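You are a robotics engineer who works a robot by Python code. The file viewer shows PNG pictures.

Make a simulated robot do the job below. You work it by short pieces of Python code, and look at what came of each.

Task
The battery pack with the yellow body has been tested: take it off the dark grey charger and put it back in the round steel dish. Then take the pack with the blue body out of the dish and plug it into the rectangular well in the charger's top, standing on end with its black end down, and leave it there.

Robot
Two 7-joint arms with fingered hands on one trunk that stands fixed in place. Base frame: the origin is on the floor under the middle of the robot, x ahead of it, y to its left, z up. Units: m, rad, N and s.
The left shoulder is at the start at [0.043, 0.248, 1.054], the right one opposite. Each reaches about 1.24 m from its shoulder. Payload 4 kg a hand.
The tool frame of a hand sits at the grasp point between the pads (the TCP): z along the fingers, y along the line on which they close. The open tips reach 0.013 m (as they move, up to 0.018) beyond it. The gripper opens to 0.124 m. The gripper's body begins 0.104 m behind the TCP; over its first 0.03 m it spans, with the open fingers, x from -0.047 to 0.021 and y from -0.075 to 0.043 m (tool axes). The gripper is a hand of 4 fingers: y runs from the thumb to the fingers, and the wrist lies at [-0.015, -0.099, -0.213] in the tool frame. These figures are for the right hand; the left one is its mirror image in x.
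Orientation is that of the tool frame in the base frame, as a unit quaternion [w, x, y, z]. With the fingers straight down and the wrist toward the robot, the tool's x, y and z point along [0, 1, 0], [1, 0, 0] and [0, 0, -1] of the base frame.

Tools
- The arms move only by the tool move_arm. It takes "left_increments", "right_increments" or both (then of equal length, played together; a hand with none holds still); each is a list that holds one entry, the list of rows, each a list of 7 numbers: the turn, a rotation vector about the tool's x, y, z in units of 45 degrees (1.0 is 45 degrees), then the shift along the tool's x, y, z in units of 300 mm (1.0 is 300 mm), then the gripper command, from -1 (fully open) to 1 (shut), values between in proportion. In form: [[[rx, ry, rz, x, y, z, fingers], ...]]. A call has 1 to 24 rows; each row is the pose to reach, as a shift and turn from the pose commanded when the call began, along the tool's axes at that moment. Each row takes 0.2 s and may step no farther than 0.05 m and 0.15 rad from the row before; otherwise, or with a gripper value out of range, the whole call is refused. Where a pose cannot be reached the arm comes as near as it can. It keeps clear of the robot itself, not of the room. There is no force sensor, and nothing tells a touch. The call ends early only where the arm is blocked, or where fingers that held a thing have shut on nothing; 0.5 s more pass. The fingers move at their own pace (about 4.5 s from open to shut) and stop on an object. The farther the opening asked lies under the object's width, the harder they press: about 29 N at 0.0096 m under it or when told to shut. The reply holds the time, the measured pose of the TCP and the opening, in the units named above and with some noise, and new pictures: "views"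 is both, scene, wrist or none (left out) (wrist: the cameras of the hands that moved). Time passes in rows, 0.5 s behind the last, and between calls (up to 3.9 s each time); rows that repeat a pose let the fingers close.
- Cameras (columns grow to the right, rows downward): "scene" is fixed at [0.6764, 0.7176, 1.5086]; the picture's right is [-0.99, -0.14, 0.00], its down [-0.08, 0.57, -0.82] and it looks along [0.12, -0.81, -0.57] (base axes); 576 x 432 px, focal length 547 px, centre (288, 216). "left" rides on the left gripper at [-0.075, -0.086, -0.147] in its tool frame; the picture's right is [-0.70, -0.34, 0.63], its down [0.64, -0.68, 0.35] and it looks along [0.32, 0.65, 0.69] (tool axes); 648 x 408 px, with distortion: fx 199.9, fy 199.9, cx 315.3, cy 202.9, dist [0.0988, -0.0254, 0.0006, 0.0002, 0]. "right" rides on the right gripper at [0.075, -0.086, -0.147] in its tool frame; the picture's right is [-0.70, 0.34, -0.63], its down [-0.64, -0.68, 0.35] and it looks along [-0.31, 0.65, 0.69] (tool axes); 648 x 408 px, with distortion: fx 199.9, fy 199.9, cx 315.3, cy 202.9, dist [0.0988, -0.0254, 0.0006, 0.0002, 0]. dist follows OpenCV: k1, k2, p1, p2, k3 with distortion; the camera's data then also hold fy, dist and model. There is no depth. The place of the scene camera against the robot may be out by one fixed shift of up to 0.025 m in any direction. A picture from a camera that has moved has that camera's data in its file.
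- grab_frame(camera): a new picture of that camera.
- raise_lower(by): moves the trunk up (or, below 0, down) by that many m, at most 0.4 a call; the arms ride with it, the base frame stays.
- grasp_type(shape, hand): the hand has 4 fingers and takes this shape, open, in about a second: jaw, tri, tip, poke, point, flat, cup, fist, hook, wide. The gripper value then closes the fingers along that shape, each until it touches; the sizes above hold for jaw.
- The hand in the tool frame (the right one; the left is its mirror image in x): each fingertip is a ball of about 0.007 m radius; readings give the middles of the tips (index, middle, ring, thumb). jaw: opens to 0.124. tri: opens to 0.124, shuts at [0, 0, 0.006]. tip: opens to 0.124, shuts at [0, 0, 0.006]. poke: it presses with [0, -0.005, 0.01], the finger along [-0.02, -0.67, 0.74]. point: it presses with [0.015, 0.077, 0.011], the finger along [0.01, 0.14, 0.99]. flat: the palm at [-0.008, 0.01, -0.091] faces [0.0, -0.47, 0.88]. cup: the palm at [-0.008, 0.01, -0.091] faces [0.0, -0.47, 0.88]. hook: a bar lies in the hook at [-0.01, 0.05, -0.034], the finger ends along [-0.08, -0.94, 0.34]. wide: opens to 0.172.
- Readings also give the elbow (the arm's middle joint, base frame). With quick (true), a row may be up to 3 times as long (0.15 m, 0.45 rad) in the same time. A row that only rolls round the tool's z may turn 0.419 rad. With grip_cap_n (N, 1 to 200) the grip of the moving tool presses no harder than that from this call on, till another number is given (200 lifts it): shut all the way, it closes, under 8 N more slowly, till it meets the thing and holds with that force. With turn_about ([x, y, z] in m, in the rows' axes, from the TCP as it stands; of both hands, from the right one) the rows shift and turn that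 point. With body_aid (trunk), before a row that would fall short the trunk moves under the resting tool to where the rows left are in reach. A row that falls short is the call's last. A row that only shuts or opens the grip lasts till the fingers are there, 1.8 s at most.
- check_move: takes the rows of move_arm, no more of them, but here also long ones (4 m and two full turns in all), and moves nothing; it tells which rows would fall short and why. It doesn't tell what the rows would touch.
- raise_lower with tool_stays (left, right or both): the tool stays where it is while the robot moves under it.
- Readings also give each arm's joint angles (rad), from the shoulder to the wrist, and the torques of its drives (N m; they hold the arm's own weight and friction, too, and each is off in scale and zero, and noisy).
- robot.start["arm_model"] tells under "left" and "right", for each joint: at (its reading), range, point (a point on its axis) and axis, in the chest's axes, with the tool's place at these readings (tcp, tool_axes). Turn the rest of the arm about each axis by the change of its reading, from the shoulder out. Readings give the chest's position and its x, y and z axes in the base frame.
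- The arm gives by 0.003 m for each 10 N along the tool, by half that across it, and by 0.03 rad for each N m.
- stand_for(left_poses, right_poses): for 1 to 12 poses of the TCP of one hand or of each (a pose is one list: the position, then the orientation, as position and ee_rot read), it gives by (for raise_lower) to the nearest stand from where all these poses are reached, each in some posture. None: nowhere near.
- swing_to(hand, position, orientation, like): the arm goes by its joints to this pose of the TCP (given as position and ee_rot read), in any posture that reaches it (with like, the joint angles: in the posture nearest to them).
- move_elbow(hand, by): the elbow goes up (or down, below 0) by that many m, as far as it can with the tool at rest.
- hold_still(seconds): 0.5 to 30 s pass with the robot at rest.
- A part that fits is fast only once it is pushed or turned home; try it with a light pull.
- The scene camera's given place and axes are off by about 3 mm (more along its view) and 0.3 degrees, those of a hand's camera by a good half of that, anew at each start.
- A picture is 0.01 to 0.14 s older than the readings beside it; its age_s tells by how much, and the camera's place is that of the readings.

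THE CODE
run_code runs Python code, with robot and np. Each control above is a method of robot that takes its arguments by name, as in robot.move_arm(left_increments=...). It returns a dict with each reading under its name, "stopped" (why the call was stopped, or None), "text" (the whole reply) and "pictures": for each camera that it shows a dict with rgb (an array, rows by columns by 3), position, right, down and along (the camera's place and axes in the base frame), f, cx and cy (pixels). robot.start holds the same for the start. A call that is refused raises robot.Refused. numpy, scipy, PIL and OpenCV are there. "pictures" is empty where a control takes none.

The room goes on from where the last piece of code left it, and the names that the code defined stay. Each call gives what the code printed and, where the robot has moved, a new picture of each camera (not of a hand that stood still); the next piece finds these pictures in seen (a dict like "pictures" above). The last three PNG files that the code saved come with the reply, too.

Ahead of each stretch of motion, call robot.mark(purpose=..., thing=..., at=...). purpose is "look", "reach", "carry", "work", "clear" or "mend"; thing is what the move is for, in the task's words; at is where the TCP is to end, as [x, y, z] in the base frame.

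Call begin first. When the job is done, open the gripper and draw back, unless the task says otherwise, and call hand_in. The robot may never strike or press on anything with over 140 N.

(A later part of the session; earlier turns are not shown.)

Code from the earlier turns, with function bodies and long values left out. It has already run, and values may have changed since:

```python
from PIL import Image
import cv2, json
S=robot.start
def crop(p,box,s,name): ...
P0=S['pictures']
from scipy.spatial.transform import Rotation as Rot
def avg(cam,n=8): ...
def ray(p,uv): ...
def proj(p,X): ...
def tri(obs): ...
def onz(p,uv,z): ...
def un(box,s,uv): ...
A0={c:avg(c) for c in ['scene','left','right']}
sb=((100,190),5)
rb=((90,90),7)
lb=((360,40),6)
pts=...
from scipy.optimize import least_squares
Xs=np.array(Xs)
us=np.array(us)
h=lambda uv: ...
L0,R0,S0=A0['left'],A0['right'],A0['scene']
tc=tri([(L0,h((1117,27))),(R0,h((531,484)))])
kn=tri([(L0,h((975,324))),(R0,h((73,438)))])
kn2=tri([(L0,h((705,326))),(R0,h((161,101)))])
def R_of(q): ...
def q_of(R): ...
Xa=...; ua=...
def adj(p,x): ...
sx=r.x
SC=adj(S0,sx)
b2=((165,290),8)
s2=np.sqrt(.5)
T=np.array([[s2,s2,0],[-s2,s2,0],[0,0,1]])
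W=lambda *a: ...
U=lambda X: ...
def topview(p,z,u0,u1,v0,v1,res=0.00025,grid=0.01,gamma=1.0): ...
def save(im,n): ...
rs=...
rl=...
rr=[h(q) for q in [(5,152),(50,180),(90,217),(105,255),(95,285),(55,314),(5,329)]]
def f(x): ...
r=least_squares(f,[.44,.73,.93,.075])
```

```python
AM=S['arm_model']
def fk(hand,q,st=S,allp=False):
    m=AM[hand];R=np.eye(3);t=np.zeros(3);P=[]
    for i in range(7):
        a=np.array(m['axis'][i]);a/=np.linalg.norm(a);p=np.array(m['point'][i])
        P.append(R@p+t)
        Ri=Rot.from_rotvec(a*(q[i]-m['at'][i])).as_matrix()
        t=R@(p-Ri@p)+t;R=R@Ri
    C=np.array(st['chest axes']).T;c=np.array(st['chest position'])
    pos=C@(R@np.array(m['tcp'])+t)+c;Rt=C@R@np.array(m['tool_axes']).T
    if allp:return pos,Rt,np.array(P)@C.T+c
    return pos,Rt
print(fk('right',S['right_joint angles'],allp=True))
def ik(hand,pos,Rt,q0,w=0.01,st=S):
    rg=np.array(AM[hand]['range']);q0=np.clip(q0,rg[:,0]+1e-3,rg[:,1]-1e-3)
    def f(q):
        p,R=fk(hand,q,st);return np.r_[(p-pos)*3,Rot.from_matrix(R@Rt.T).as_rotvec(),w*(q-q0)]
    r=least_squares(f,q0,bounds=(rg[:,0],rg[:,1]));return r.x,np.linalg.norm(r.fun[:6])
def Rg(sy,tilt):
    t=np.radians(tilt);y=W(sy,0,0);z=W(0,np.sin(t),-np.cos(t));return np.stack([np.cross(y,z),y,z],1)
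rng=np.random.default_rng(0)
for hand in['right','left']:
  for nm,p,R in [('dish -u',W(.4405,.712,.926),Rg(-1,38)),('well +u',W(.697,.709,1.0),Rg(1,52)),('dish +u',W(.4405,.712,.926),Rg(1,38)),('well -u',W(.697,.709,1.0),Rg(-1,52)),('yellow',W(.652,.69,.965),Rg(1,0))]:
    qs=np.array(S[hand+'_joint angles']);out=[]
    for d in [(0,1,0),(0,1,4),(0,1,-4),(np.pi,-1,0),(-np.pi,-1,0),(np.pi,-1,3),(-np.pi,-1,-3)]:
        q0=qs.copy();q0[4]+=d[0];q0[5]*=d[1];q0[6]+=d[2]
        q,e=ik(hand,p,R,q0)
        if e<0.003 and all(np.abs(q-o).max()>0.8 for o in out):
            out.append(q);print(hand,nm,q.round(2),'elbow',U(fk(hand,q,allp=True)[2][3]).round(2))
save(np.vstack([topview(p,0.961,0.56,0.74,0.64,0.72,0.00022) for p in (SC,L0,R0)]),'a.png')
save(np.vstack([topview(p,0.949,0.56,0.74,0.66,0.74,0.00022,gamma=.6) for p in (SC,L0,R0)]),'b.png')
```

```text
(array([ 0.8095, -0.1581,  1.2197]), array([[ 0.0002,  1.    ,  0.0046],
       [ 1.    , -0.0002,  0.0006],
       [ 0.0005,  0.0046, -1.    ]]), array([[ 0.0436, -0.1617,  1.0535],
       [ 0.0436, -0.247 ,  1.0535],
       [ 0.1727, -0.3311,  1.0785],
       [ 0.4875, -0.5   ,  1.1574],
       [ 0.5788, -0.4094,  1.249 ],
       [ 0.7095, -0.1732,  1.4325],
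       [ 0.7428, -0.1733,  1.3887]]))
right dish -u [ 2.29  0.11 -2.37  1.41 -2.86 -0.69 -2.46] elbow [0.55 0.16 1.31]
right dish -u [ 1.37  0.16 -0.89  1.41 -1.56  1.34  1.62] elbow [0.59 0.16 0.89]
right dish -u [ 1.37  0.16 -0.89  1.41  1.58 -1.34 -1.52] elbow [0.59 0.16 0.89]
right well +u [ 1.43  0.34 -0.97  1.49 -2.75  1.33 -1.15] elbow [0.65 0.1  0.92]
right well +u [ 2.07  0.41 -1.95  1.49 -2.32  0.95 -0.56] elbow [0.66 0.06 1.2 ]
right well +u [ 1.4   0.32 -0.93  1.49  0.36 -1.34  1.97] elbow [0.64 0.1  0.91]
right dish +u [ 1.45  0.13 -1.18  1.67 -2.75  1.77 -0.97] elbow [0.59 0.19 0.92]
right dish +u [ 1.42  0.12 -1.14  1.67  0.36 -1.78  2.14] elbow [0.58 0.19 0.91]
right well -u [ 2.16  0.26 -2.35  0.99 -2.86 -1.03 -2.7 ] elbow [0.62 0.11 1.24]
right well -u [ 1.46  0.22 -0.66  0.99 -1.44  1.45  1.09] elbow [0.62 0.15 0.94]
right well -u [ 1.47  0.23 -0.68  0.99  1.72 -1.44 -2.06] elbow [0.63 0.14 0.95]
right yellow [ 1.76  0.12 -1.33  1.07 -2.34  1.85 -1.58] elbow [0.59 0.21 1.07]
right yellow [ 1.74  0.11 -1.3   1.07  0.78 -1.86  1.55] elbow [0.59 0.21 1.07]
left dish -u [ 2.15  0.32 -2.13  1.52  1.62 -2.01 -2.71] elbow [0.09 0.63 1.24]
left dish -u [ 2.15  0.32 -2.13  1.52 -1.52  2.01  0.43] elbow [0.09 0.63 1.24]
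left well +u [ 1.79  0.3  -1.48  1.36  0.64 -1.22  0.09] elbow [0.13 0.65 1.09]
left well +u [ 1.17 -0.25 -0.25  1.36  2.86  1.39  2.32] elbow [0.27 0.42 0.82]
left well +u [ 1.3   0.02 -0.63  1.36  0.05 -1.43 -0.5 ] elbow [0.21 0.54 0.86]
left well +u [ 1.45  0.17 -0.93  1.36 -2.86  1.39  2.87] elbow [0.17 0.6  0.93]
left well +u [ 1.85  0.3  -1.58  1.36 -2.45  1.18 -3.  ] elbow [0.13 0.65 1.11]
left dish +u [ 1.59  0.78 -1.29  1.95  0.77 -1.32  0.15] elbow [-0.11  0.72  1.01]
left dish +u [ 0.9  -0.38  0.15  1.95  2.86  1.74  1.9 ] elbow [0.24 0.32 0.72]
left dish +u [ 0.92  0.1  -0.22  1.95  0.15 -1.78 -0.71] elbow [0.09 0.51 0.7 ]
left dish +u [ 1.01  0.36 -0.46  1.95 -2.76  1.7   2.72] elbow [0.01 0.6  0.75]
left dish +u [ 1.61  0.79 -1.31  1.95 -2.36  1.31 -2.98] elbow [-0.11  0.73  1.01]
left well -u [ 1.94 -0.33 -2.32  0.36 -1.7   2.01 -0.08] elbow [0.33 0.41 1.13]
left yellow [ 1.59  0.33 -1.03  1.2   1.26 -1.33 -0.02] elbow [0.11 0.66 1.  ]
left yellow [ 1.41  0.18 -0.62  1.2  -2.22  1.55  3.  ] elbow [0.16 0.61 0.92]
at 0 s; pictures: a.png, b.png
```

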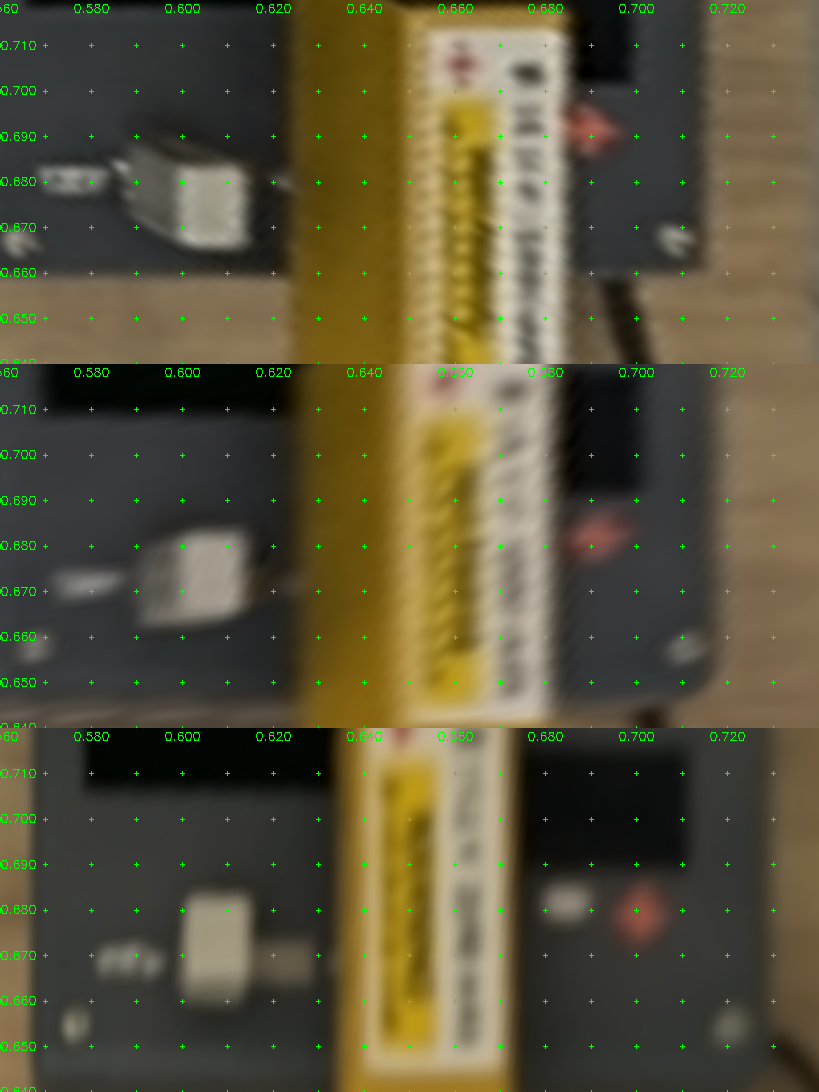

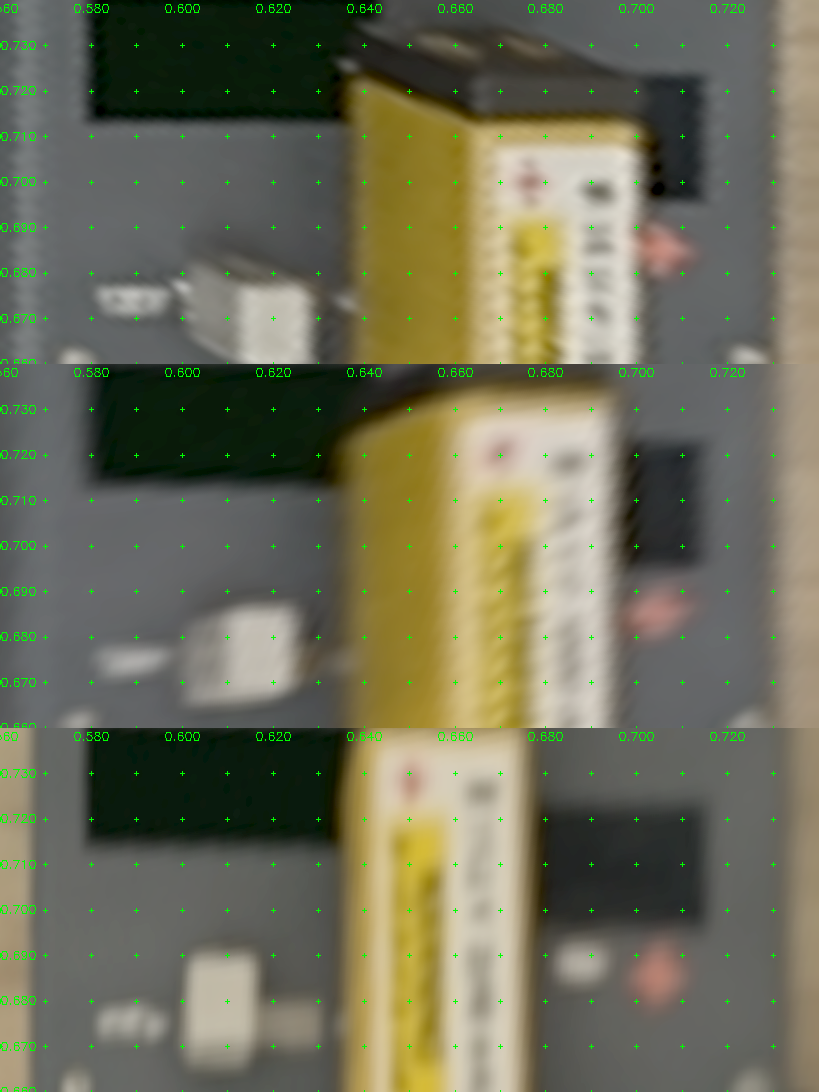

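```python
from scipy.interpolate import PchipInterpolator
cmd={hd:[np.array(S[hd+'_position']),R_of(S[hd+'_ee_rot']),-1.0] for hd in('left','right')}
last=S
G=lambda w:float(1-w/0.062)
def rows_of(hand,path):
    p0,R0_,_=cmd[hand]
    return [[*(Rot.from_matrix(R0_.T@R).as_rotvec()/(np.pi/4)).tolist(),*(R0_.T@(p-p0)/0.3).tolist(),float(g)] for p,R,g in path]
def steps(hand,path):
    a=[cmd[hand]]+list(path)
    return max(np.linalg.norm(x[0]-y[0]) for x,y in zip(a,a[1:])),max(Rot.from_matrix(x[1].T@y[1]).magnitude() for x,y in zip(a,a[1:]))
def ease(n,a=0.25):
    t=np.linspace(0,1,2001);v=np.minimum(1,np.minimum(t,1-t)/a);v=v*v*(3-2*v);s=np.cumsum(v);s/=s[-1]
    return np.interp(np.arange(1,n+1)/n,t,s)
def bez(P,s):
    P=[np.array(p,float) for p in P]
    while len(P)>1:P=[a*(1-s)+b*s for a,b in zip(P,P[1:])]
    return P[0]
def path(hand,ctrl,R,g,n,start=None,rend=1.0,a=0.3):
    p0,R0_,g0=start or cmd[hand];P=[p0]+list(ctrl)
    tt=np.linspace(0,1,200);C=np.array([bez(P,t) for t in tt]);L=np.r_[0,np.cumsum(np.linalg.norm(np.diff(C,axis=0),axis=1)+1e-9)];L/=L[-1]
    if R is None:R=R0_
    if g is None:g=g0
    rv=Rot.from_matrix(R0_.T@R).as_rotvec()
    return [(bez(P,np.interp(s,L,tt)),R0_@Rot.from_rotvec(rv*min(1,s/rend)).as_matrix(),g) for s in ease(n,a)]
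def rep(r,hands=('left','right')):
    print('t',r['time_s'],'stopped',r['stopped'],'chest',r['chest position'])
    for hd in hands:
        p=np.array(r[hd+'_position']);R=R_of(r[hd+'_ee_rot'])
        print(hd,'uvz',U(p),'err',U(p-cmd[hd][0]),'rot err',U(Rot.from_matrix(R@cmd[hd][1].T).as_rotvec()),'gap',r[hd+'_finger_gap'],'elbow',U(r[hd+'_elbow']).round(3))
        print('  tips',np.array(r[hd+'_fingertips']).tolist(),'\n  q',r[hd+'_joint angles'],'tau',r[hd+'_joint torques'])
def go(left=None,right=None,**kw):
    global last
    a={};hs=[]
    for hd,pa in(('left',left),('right',right)):
        if pa is not None:a[hd+'_increments']=[rows_of(hd,pa)];hs.append((hd,pa))
    r=robot.move_arm(**a,**kw);last=r
    for hd,pa in hs:cmd[hd]=list(pa[-1])
    rep(r,[x for x,_ in hs])
    if r['stopped']:print(r['text'])
    return r
def sim(hand,pa,q=None,every=3):
    q=np.array(last[hand+'_joint angles']) if q is None else q
    for i,(p,R,g) in enumerate(pa):
        q,e=ik(hand,p,R,q,st=last)
        if i%every==0 or i==len(pa)-1:
            P=fk(hand,q,last,True)[2];print(i,U(p).round(3),q.round(2),round(e,4),'el',U(P[3]).round(2),'wr',U(P[5]).round(2))
    return q
pl=path('left',[W(.60,.695,1.17),W(.6535,.695,1.02)],Rg(1,0),G(.052),18)
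print(steps('left',pl));q=sim('left',pl)
print(robot.check_move(left_increments=[rows_of('left',pl)])['text'])
def Rr(yaw,tilt): return Rot.from_rotvec(W(1,0,0)*np.radians(tilt)).as_matrix()@Rot.from_rotvec([0,0,np.radians(yaw)]).as_matrix()@Rg(1,0)
print(np.abs(Rr(-180,38)-Rg(-1,38)).max(),np.abs(Rr(45,0)-cmd['right'][1]).max())
pr=[(bez([cmd['right'][0],W(.62,.45,1.03),W(.46,.52,1.05),W(.44,.675,0.99)],s),Rr(45-225*s,np.interp(s,[0,.45,.75,1],[0,48,48,38])),0) for s in np.linspace(0,1,37)[1:]]
q=sim('right',pr)
print(robot.check_move(right_increments=[rows_of('right',pr[1::2])])['text'])
for k,uv,z in [('scale',(735,493),.915),('scale',(948,540),.915),('scale',(940,745),.915),('bin',(680,478),.94),('cup',(555,660),.9),('pencil',(468,652),1.05),('stamp',(665,775),.91),('stamp top',(635,805),.97)]:print(k,U(onz(L0,h(uv),z)))
```

```text
(np.float64(0.038607619143587846), 0.062333570893799435)
0 [0.24  0.681 1.237] [ 1.86  0.89 -0.86  1.88  1.34 -1.94  0.83] 0.0 el [-0.18  0.72  1.12] wr [0.16 0.62 1.45]
3 [0.292 0.683 1.227] [ 1.84  0.82 -0.88  1.82  1.31 -1.88  0.76] 0.0 el [-0.14  0.72  1.12] wr [0.21 0.63 1.44]
6 [0.401 0.687 1.199] [ 1.81  0.67 -0.93  1.66  1.27 -1.74  0.6 ] 0.0 el [-0.06  0.72  1.11] wr [0.31 0.65 1.41]
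9 [0.508 0.691 1.157] [ 1.77  0.52 -0.97  1.47  1.25 -1.6   0.4 ] 0.0 el [0.02 0.7  1.09] wr [0.41 0.67 1.37]
12 [0.604 0.694 1.093] [ 1.72  0.38 -1.    1.26  1.26 -1.47  0.15] 0.0 el [0.09 0.67 1.07] wr [0.5  0.69 1.31]
15 [0.65  0.695 1.028] [ 1.67  0.32 -1.01  1.15  1.28 -1.38 -0.02] 0.0 el [0.12 0.66 1.04] wr [0.55 0.71 1.24]
17 [0.654 0.695 1.02 ] [ 1.66  0.31 -1.01  1.15  1.29 -1.37 -0.04] 0.0 el [0.12 0.66 1.03] wr [0.55 0.71 1.23]
every row is in reach
left fingertips at the last pose, as now bent (base frame): [[0.995, -0.027, 1.019], [1.007, -0.015, 1.019], [1.02, -0.003, 1.024], [0.903, 0.076, 1.022]]
2.220446049250313e-16 0.001414425742148387
0 [0.682 0.464 1.199] [ 1.9   0.58 -1.08  1.59 -2.02  1.78 -2.17] 0.0 el [ 0.7  -0.01  1.14] wr [0.61 0.38 1.41]
3 [0.662 0.463 1.16 ] [ 1.83  0.6  -1.09  1.73 -2.14  1.85 -1.75] 0.0 el [ 0.71 -0.02  1.12] wr [0.57 0.37 1.36]
6 [0.64  0.466 1.128] [ 1.77  0.59 -1.07  1.82 -2.21  1.96 -1.34] 0.0 el [ 0.71 -0.01  1.09] wr [0.54 0.37 1.32]
9 [0.615 0.472 1.102] [ 1.76  0.58 -1.11  1.87 -2.14  2.01 -0.89] 0.0 el [ 0.71 -0.01  1.08] wr [0.52 0.38 1.29]
12 [0.589 0.482 1.081] [ 1.74  0.57 -1.12  1.89 -2.03  2.01 -0.45] 0.0 el [0.71 0.   1.07] wr [0.5  0.39 1.28]
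15 [0.563 0.495 1.065] [ 1.65  0.53 -1.03  1.91 -1.96  1.99 -0.08] 0.0 el [0.7  0.02 1.03] wr [0.49 0.39 1.26]
18 [0.538 0.512 1.051] [ 1.61  0.46 -0.99  1.85 -1.82  2.01  0.23] 0.0 el [0.69 0.05 1.01] wr [0.5  0.41 1.26]
21 [0.513 0.533 1.04 ] [ 1.56  0.39 -0.92  1.78 -1.71  1.99  0.52] 0.0 el [0.67 0.08 0.99] wr [0.5  0.44 1.26]
24 [0.491 0.557 1.031] [ 1.5   0.33 -0.86  1.72 -1.63  1.92  0.79] 0.0 el [0.65 0.1  0.96] wr [0.51 0.46 1.25]
27 [0.472 0.584 1.021] [ 1.44  0.27 -0.8   1.66 -1.59  1.83  1.05] 0.0 el [0.64 0.13 0.93] wr [0.52 0.49 1.23]
30 [0.456 0.615 1.011] [ 1.4   0.21 -0.76  1.59 -1.57  1.73  1.3 ] 0.0 el [0.61 0.15 0.91] wr [0.53 0.52 1.21]
33 [0.445 0.65  0.999] [ 1.36  0.16 -0.73  1.53 -1.6   1.61  1.54] 0.0 el [0.59 0.16 0.89] wr [0.54 0.54 1.19]
35 [0.44  0.675 0.99 ] [ 1.33  0.12 -0.71  1.5  -1.64  1.51  1.71] 0.0 el [0.58 0.17 0.88] wr [0.54 0.56 1.17]
right hand would fall short: row 15, 16, 17 (row 15: joint 7 at its end (1 is at the shoulder); short by 0.007 m and 1.623 rad; another posture of the arm reaches the last pose; with body_aid the robot looks for a place from which the rows are in reach)
right fingertips at the last pose, as now bent (base frame): [[0.737, 0.211, 0.982], [0.747, 0.221, 0.993], [0.753, 0.229, 1.007], [0.837, 0.117, 0.991]]
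scale [0.2819 0.8129 0.915 ]
scale [0.2791 0.6123 0.915 ]
scale [0.1265 0.6124 0.915 ]
bin [0.2845 0.8806 0.94  ]
cup [-0.0048  1.0579  0.9   ]
pencil [0.0175 1.0568 1.05  ]
stamp [-0.0221  0.8394  0.91  ]
stamp top [-0.0268  0.8303  0.97  ]
at 0 s; pictures: scene
```

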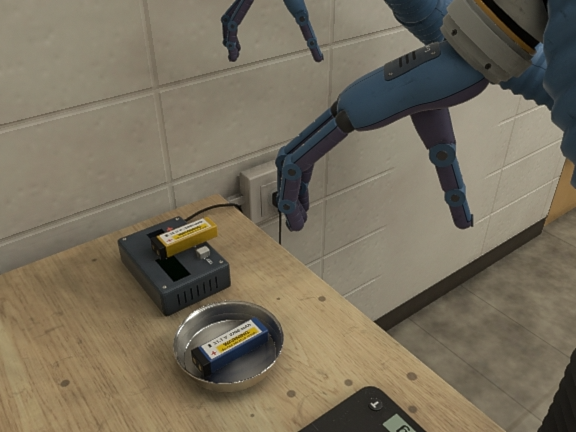

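```python
print(robot.check_move(right_increments=[rows_of('right',pr[1:28:2])])['text'])
last=dict(S);last['chest position']=np.array(S['chest position'])+[0,0,.14]
q,_=ik('left',*cmd['left'][:2],np.array(S['left_joint angles']),st=last)
q=sim('left',pl,q,6)
q=sim('left',[(W(.6535,.695,.97),Rg(1,0),0)]+[(W(u,.73,1.04),Rg(1,0),0) for u in (.6,.5,.4,.3,.25,.35)]+[(W(.44,.74,.933),Rg(1,0),0)],q,1)
q,_=ik('right',*cmd['right'][:2],np.array(S['right_joint angles']),st=last)
q=sim('right',pr,q,5)
last=S
```

```text
every row is in reach
right fingertips at the last pose, as now bent (base frame): [[0.694, 0.08, 0.977], [0.69, 0.094, 0.985], [0.683, 0.106, 0.996], [0.804, 0.073, 1.06]]
0 [0.24  0.681 1.237] [ 1.65  1.01 -0.9   2.07  1.27 -1.76  0.9 ] 0.0 el [-0.23  0.72  1.19] wr [0.16 0.62 1.45]
6 [0.401 0.687 1.199] [ 1.63  0.76 -0.98  1.82  1.19 -1.6   0.66] 0.0 el [-0.1   0.73  1.17] wr [0.31 0.65 1.41]
12 [0.604 0.694 1.093] [ 1.57  0.44 -1.06  1.37  1.2  -1.33  0.19] 0.0 el [0.06 0.68 1.13] wr [0.5  0.69 1.31]
17 [0.654 0.695 1.02 ] [ 1.51  0.36 -1.08  1.22  1.24 -1.23 -0.03] 0.0 el [0.09 0.66 1.1 ] wr [0.55 0.71 1.23]
0 [0.654 0.695 0.97 ] [ 1.46  0.36 -1.09  1.22  1.22 -1.18 -0.04] 0.0 el [0.09 0.66 1.08] wr [0.55 0.71 1.18]
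1 [0.6  0.73 1.04] [ 1.51  0.46 -1.05  1.29  1.28 -1.26 -0.06] 0.0 el [0.05 0.68 1.11] wr [0.5  0.74 1.25]
2 [0.5  0.73 1.04] [ 1.45  0.65 -1.02  1.54  1.32 -1.29 -0.  ] 0.0 el [-0.05  0.71  1.09] wr [0.4  0.75 1.25]
3 [0.4  0.73 1.04] [ 1.39  0.83 -0.97  1.74  1.38 -1.29  0.02] 0.0 el [-0.15  0.72  1.09] wr [0.3  0.74 1.25]
4 [0.3  0.73 1.04] [ 1.33  1.03 -0.92  1.9   1.46 -1.26 -0.  ] 0.0 el [-0.25  0.71  1.1 ] wr [0.2  0.74 1.25]
5 [0.25 0.73 1.04] [ 1.29  1.13 -0.9   1.96  1.52 -1.24 -0.03] 0.0 el [-0.31  0.7   1.11] wr [0.15 0.74 1.25]
6 [0.35 0.73 1.04] [ 1.37  0.93 -0.96  1.82  1.42 -1.28  0.01] 0.0 el [-0.2   0.72  1.09] wr [0.25 0.74 1.25]
7 [0.44  0.74  0.933] [ 1.3   0.77 -1.04  1.65  1.3  -1.16 -0.03] 0.0 el [-0.13  0.71  1.05] wr [0.34 0.75 1.15]
0 [0.682 0.464 1.199] [ 1.73  0.66 -1.13  1.75 -2.11  1.67 -2.08] 0.0 el [ 0.72 -0.05  1.21] wr [0.61 0.38 1.41]
5 [0.647 0.465 1.138] [ 1.6   0.65 -1.12  1.91 -2.32  1.83 -1.4 ] 0.0 el [ 0.72 -0.04  1.15] wr [0.55 0.37 1.33]
10 [0.607 0.475 1.094] [ 1.45  0.57 -1.02  1.97 -2.36  2.01 -0.77] 0.0 el [ 0.7  -0.01  1.08] wr [0.51 0.38 1.29]
15 [0.563 0.495 1.065] [ 1.32  0.5  -0.93  1.99 -2.25  2.   -0.16] 0.0 el [0.67 0.01 1.03] wr [0.49 0.39 1.26]
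20 [0.521 0.526 1.044] [ 1.28  0.39 -0.86  1.88 -2.01  2.01  0.34] 0.0 el [0.65 0.06 1.  ] wr [0.5  0.43 1.26]
25 [0.484 0.566 1.028] [ 1.17  0.25 -0.71  1.77 -1.9   1.95  0.76] 0.0 el [0.59 0.1  0.95] wr [0.52 0.47 1.24]
30 [0.456 0.615 1.011] [ 1.1   0.11 -0.6   1.64 -1.87  1.83  1.16] 0.0 el [0.54 0.14 0.91] wr [0.53 0.52 1.21]
35 [0.44  0.675 0.99 ] [ 1.03 -0.02 -0.5   1.52 -1.94  1.65  1.53] 0.0 el [0.48 0.17 0.88] wr [0.54 0.56 1.17]
at 0 s; pictures: scene
```

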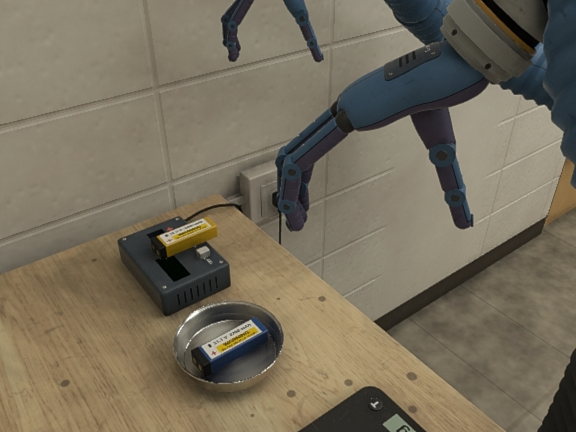

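```python
robot.mark(purpose='reach',thing='battery pack with the yellow body',at=W(.6535,.695,.971).tolist())
last=robot.raise_lower(by=0.14,tool_stays='both');rep(last);print(last['chest axes'])
last=robot.grasp_type(shape='tri',hand='left');rep(last,['left'])
print(robot.check_move(left_increments=[rows_of('left',pl)])['text'])
```

```text
t 2.9 stopped None chest [-0.015, 0.0011, 1.1975]
left uvz [0.2408 0.6804 1.2368] err [ 0.0016 -0.0003 -0.0007] rot err [0. 0. 0.] gap 0.1239 elbow [-0.245  0.701  1.207]
  tips [[-0.0078, 0.0687, 0.0054], [0.0083, 0.0692, 0.0043], [0.0264, 0.0705, -0.0009], [0.0006, -0.0689, 0.0003]] 
  q [1.559, 1.005, -0.948, 2.03, 1.257, -1.731, 0.885] tau [36.69, 0.48, 16.32, -0.61, -0.89, 0.41, -0.06]
right uvz [0.6898 0.4649 1.2129] err [ 0.0016 -0.0004 -0.0009] rot err [-0.002  0.002 -0.   ] gap 0.1235 elbow [ 0.697 -0.052  1.231]
  tips [[0.0085, 0.069, 0.0054], [-0.0093, 0.0682, 0.0049], [-0.0257, 0.0703, -0.0006], [0.0003, -0.0694, 0.0009]] 
  q [1.653, 0.637, -1.171, 1.644, -2.044, 1.614, -2.243] tau [64.08, -4.18, 11.08, 5.68, -0.35, -0.24, -0.01]
[[0.9991, 0.0, -0.0421], [0.0, 1.0, -0.0011], [0.0421, 0.0011, 0.9991]]
t 3.8 stopped None chest [-0.0151, 0.0012, 1.1975]
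left uvz [0.2386 0.6796 1.2376] err [-0.0006 -0.0011  0.0001] rot err [0. 0. 0.] gap 0.124 elbow [-0.245  0.701  1.207]
  tips [[-0.0083, 0.069, 0.0046], [0.0083, 0.0692, 0.0043], [0.024, -0.0105, -0.0602], [0.0006, -0.0689, 0.0003]] 
  q [1.56, 1.005, -0.946, 2.03, 1.258, -1.731, 0.887] tau [36.59, 0.4, 16.07, -0.5, -0.93, 0.46, -0.05]
every row is in reach
left fingertips at the last pose, as now bent (base frame): [[0.995, -0.027, 1.019], [1.007, -0.015, 1.019], [0.961, 0.052, 1.083], [0.903, 0.076, 1.022]]
at 4 s; pictures: scene
```

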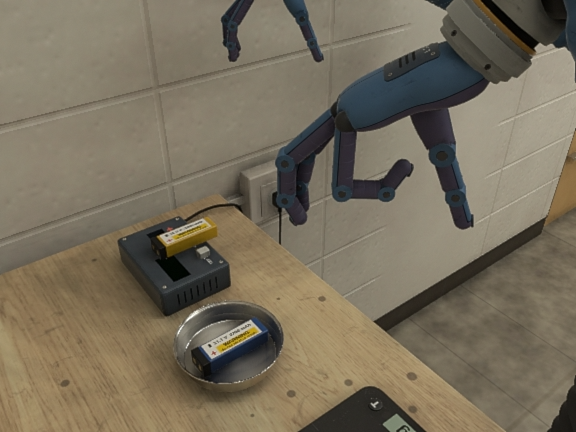

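```python
pl=path('left',[W(.60,.695,1.17),W(.6535,.695,1.015)],Rg(1,0),G(.052),18)
r=go(left=pl)
L1=avg('left',6);S1=adj(avg('scene',6),sx);R1=avg('right',6)
crop(L1,(250,120,480,300),5,'a.png');crop(S1,(110,150,270,320),6,'b.png')
```

```text
t 8.3 stopped None chest [-0.0146, -0.0023, 1.1997]
left uvz [0.6545 0.6935 1.0175] err [ 0.001  -0.0015  0.0025] rot err [ 0.0037 -0.0015  0.0031] gap 0.0523 elbow [0.088 0.636 1.121]
  tips [[-0.0089, 0.033, 0.004], [0.0083, 0.0327, 0.0045], [0.0241, -0.0094, -0.0669], [-0.0002, -0.0342, 0.006]] 
  q [1.41, 0.339, -1.101, 1.15, 1.262, -1.201, -0.068] tau [57.12, -0.28, 16.37, 7.19, -0.29, 0.64, -0.07]
at 8 s; pictures: scene, left, a.png, b.png
```

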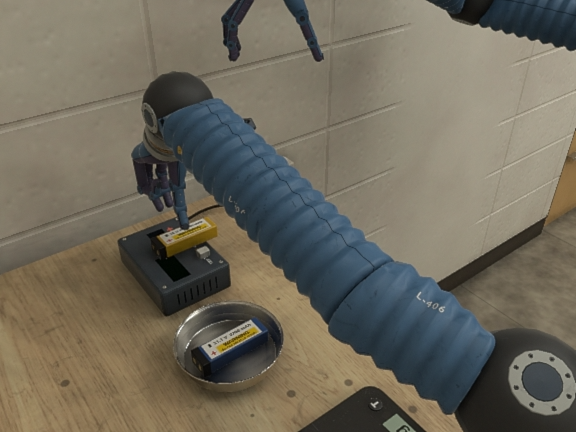

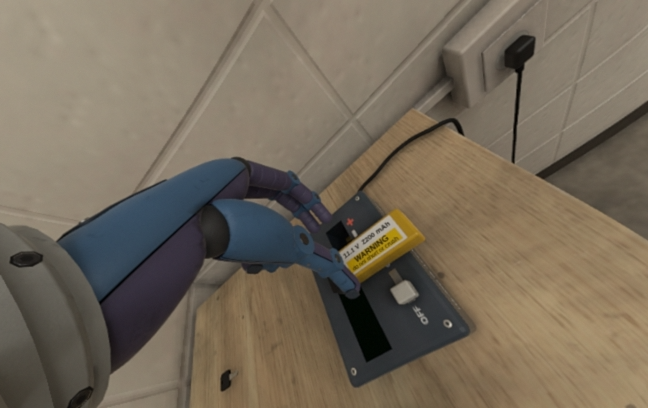

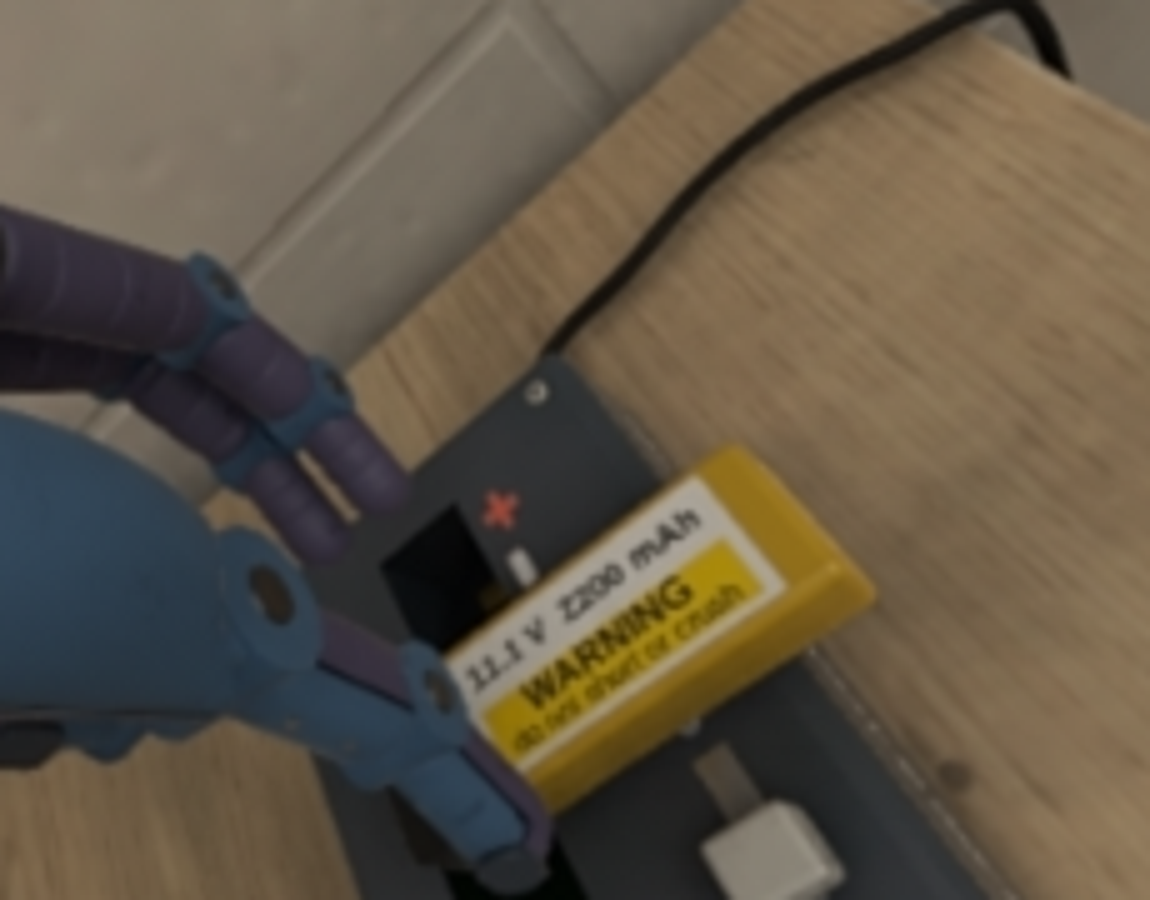

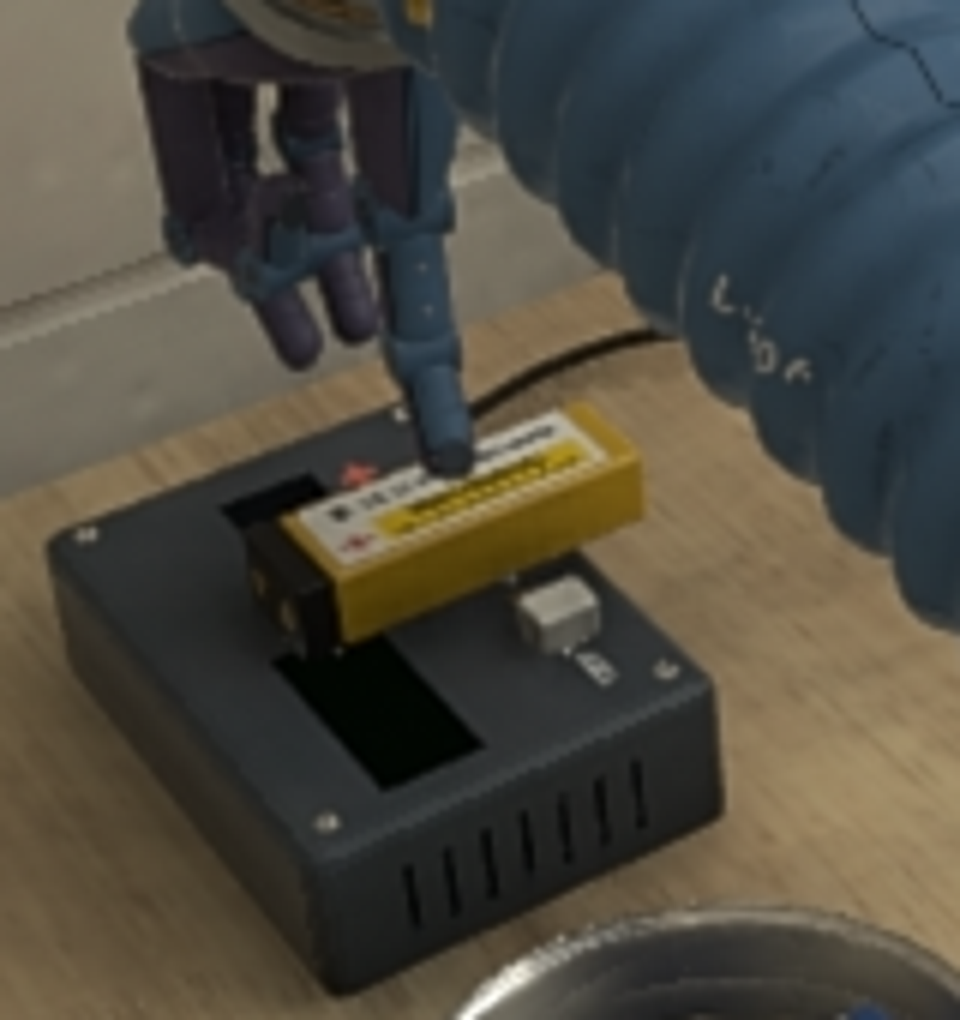

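```python
b3=((250,120),5)
for k,uv in [('screw near-right',(536,391)),('plus',(501,510)),('well far-right',(381,566)),('well near-right',(455,504)),('ylabel near-right',(698,475)),('ylabel near-left',(786,591))]:
    s,r_,l=pts[k]
    X,e=tri([(L1,un(*b3,uv)),(L0,un(*lb,l)),(R0,un(*rb,r_))]);X0,_=tri([(L0,un(*lb,l)),(R0,un(*rb,r_))])
    print(k,U(X),e,U(X0),U(onz(L1,un(*b3,uv),X0[2])))
tips=np.array(last['left_position'])+np.array(last['left_fingertips'])@R_of(last['left_ee_rot']).T
print((proj(S1,tips)-[110,150]+.5)*6,(proj(L1,tips)-[250,120]+.5)*5)
print([U(robot.grab_frame(camera='left')['pictures']['left']['position']) for i in range(4)])
print(robot.grab_frame(camera='left').keys())
save(np.hstack([topview(L1,z,0.58,0.73,0.60,0.76,0.00022) for z in (.973,.949)]),'a.png')
crop(R1,(90,60,290,220),5,'b.png');print((proj(R1,tips)-[90,60]+.5)*5)
```

```text
screw near-right [0.7252 0.6593 0.9494] [0.001, 0.0007, 0.0005] [0.7253 0.66   0.9487] [0.7263 0.6587 0.9487]
plus [0.7042 0.6845 0.9498] [0.0011, 0.0009, 0.0002] [0.7045 0.6852 0.9495] [0.7042 0.6835 0.9495]
well far-right [0.7161 0.723  0.9481] [0.0009, 0.0002, 0.0008] [0.7162 0.7235 0.9482] [0.7156 0.722  0.9482]
well near-right [0.7147 0.6952 0.9492] [0.0015, 0.0007, 0.0014] [0.7148 0.6962 0.9488] [0.7152 0.6938 0.9488]
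ylabel near-right [0.6661 0.6384 0.9737] [0.0011, 0.0009, 0.0003] [0.6662 0.6391 0.973 ] [0.667  0.6375 0.973 ]
ylabel near-left [0.6384 0.6381 0.9738] [0.0002, 0.0001, 0.0002] [0.6383 0.638  0.9739] [0.6384 0.6383 0.9739]
[[359.8423 314.1932]
 [302.786  337.3582]
 [283.7384 194.2482]
 [451.0524 447.196 ]] [[370.5291 486.2637]
 [313.8455 539.5069]
 [ -6.1325 711.5116]
 [493.01   828.7031]]
[array([0.568 , 0.6172, 1.1641]), array([0.568 , 0.6172, 1.1641]), array([0.568 , 0.6172, 1.1641]), array([0.568 , 0.6172, 1.1641])]
dict_keys(['stopped', 'text', 'taken', 'pictures'])
[[585.1068 446.4279]
 [576.479  404.6263]
 [461.961  185.479 ]
 [331.1855 386.4488]]
at 8 s; pictures: a.png, b.png
```

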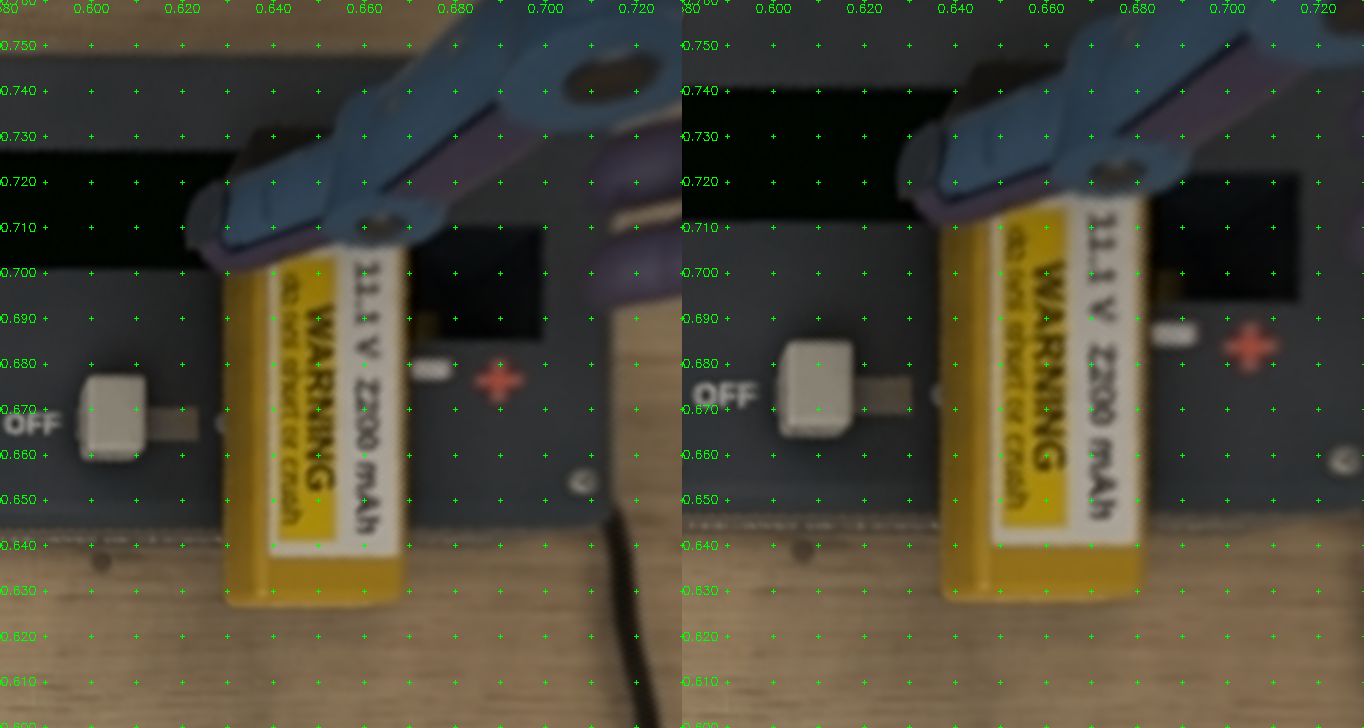

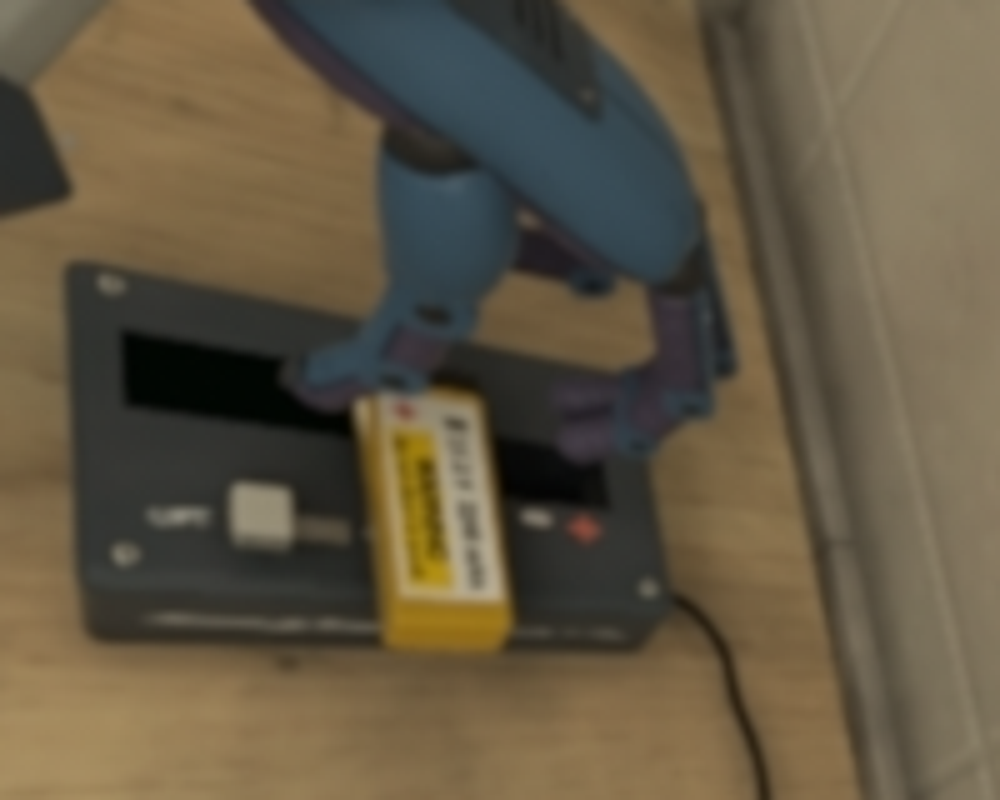

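```python
b4=((90,60),5)
pL=np.array(last['left_position']);RL=R_of(last['left_ee_rot'])
for k,a,b in [('thumb IP',(437,692),(400,383)),('thumb MCP',(270,595),(432,315)),('index DIP',(333,385),(643,445)),('index PIP',(220,280),(692,403))]:
    X,e=tri([(L1,un(*b3,a)),(R1,un(*b4,b))]);print(k,RL.T@(X-pL),e)
```

```text
thumb IP [-0.0126 -0.0218 -0.0187] [0.0009, 0.0009]
thumb MCP [-0.0181 -0.0199 -0.0605] [0.0009, 0.0009]
index DIP [-0.0177  0.0455 -0.0133] [0.0014, 0.0014]
index PIP [-0.0213  0.0507 -0.0468] [0.002, 0.002]
at 8 s; pictures: none, as the robot has not moved
```

```python
off=np.array([0.001,-0.0015,0.0022])
pl=path('left',[W(np.array([.6505,.696,.969])-off)],None,G(.049),6)
r=go(left=pl,views='wrist')
L2=r['pictures']['left']
e=U(r['left_position'])-[.6505,.696,.969];print(e)
if np.abs(e).max()<0.003:
    p,R,_=cmd['left']
    r=go(left=[(p,R,1.0)]*2,grip_cap_n=18)
L3=avg('left',4);S3=adj(avg('scene',4),sx);R3=avg('right',4)
save(np.hstack([cv2.resize(p['rgb'][170:330,270:450],None,fx=4,fy=4,interpolation=cv2.INTER_CUBIC) for p in (L2,L3)]),'a.png');crop(S3,(110,170,270,320),6,'b.png')
```

```text
t 9.8 stopped None chest [-0.0145, -0.0023, 1.1997]
left uvz [0.6491 0.6956 0.9718] err [-0.0004 -0.0019  0.005 ] rot err [ 0.0037 -0.0015  0.0031] gap 0.0501 elbow [0.082 0.635 1.093]
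  tips [[-0.0084, 0.031, 0.0051], [0.0077, 0.0324, 0.005], [0.0241, -0.0094, -0.0669], [0.0, -0.0324, 0.0076]] 
  q [1.354, 0.349, -1.105, 1.161, 1.237, -1.159, -0.079] tau [56.38, 0.54, 16.22, 7.83, -0.37, 0.79, -0.07]
[-0.0014 -0.0004  0.0028]
t 11.6 stopped None chest [-0.0147, -0.0023, 1.1997]
left uvz [0.6488 0.6959 0.9721] err [-0.0007 -0.0016  0.0053] rot err [ 0.0011 -0.0026  0.0031] gap 0.0357 elbow [0.082 0.635 1.093]
  tips [[-0.0091, 0.0238, 0.0056], [0.0087, 0.0252, 0.0049], [0.0237, -0.0081, -0.0767], [-0.0001, -0.0237, 0.0074]] 
  q [1.354, 0.349, -1.103, 1.161, 1.237, -1.157, -0.08] tau [54.67, 1.1, 15.21, 7.91, -0.39, 0.51, -0.01]
at 12 s; pictures: scene, left, a.png, b.png
```

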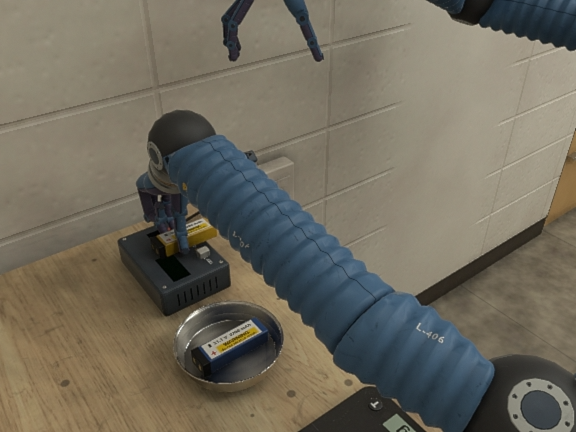

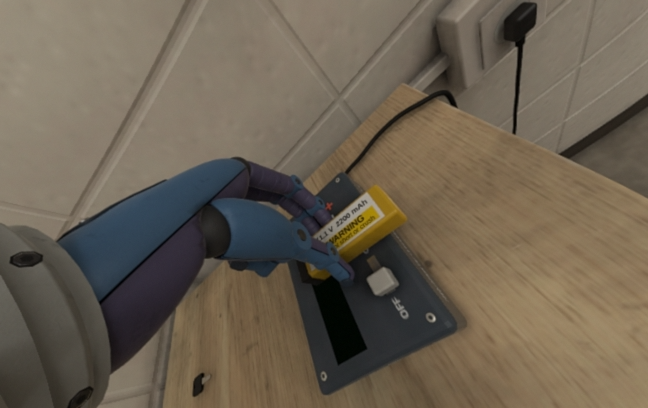

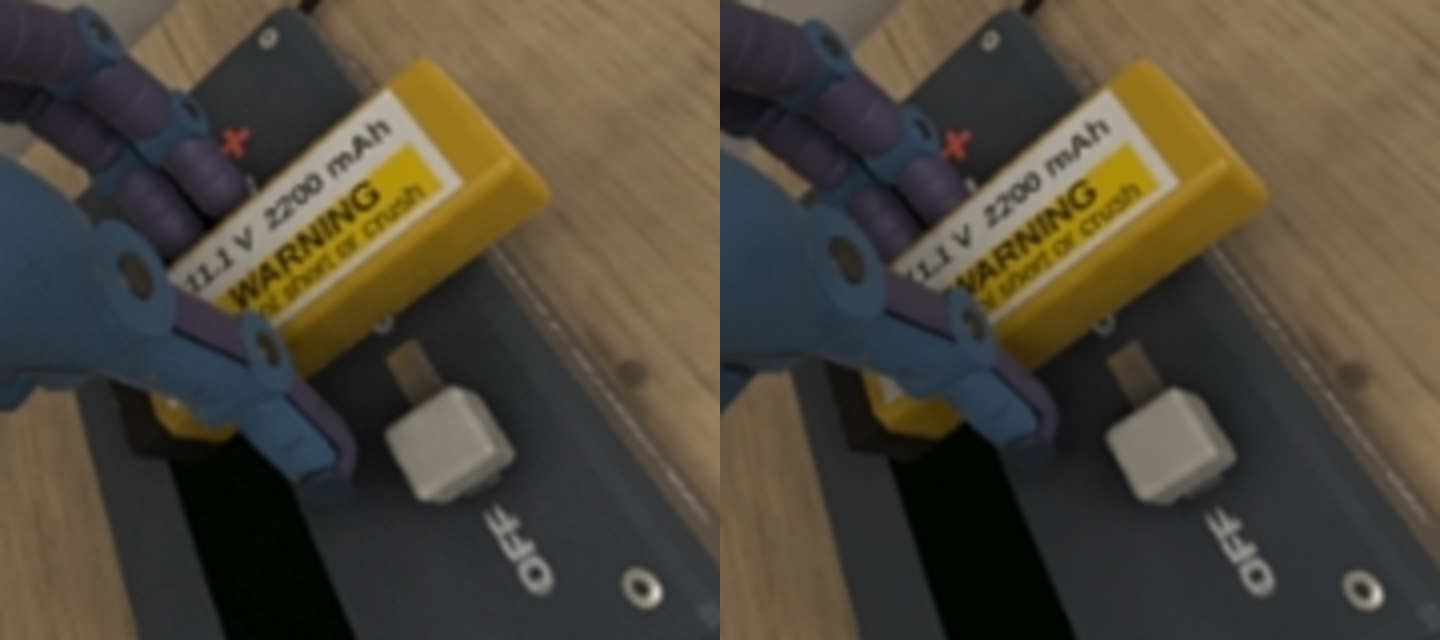

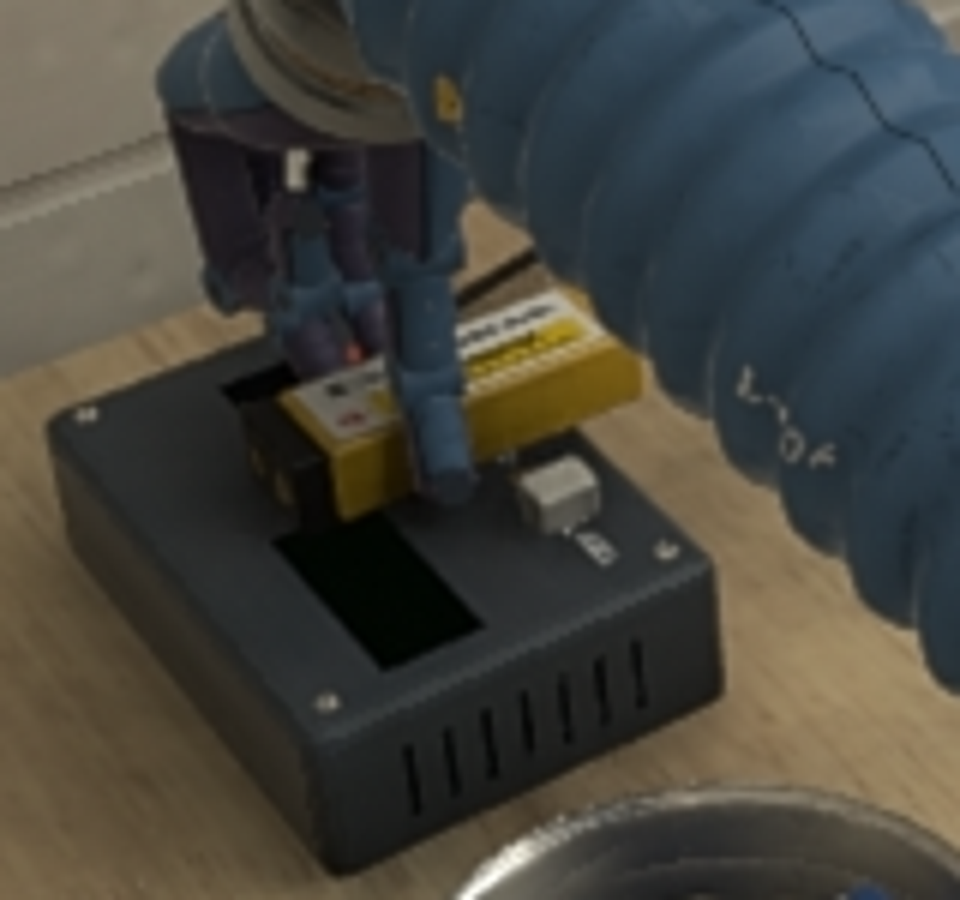

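```python
def sync(hd):
    cmd[hd][0]=np.array(last[hd+'_position']);cmd[hd][1]=R_of(last[hd+'_ee_rot'])
grL=(np.array(last['left_position']),R_of(last['left_ee_rot']))
sync('left')
robot.mark(purpose='carry',thing='battery pack with the yellow body',at=W(.438,.744,.934).tolist())
pl=path('left',[W(.649,.696,1.02),W(.625,.705,1.03)],Rg(1,0),1.0,8)
r=go(left=pl)
L4=avg('left',8);S4=adj(avg('scene',8),sx);R4=avg('right',8)
save(np.hstack([cv2.resize(p['rgb'][170:330,270:450],None,fx=4,fy=4,interpolation=cv2.INTER_CUBIC) for p in (L3,L4)]),'a.png');crop(S4,(110,150,270,320),6,'b.png');crop(R4,(70,60,270,220),5,'c.png')
```

```text
t 13.5 stopped None chest [-0.0148, -0.0004, 1.1996]
left uvz [0.6248 0.7037 1.0276] err [-0.0002 -0.0013 -0.0024] rot err [0.0008 0.0018 0.0005] gap 0.0348 elbow [0.061 0.652 1.116]
  tips [[-0.0091, 0.0238, 0.0056], [0.0081, 0.0253, 0.0049], [0.0238, -0.0056, -0.0795], [-0.0001, -0.0237, 0.0074]] 
  q [1.405, 0.393, -1.087, 1.213, 1.276, -1.222, -0.063] tau [58.07, 0.67, 17.97, 7.14, -0.24, 0.8, 0.04]
at 14 s; pictures: scene, left, a.png, b.png, c.png
```

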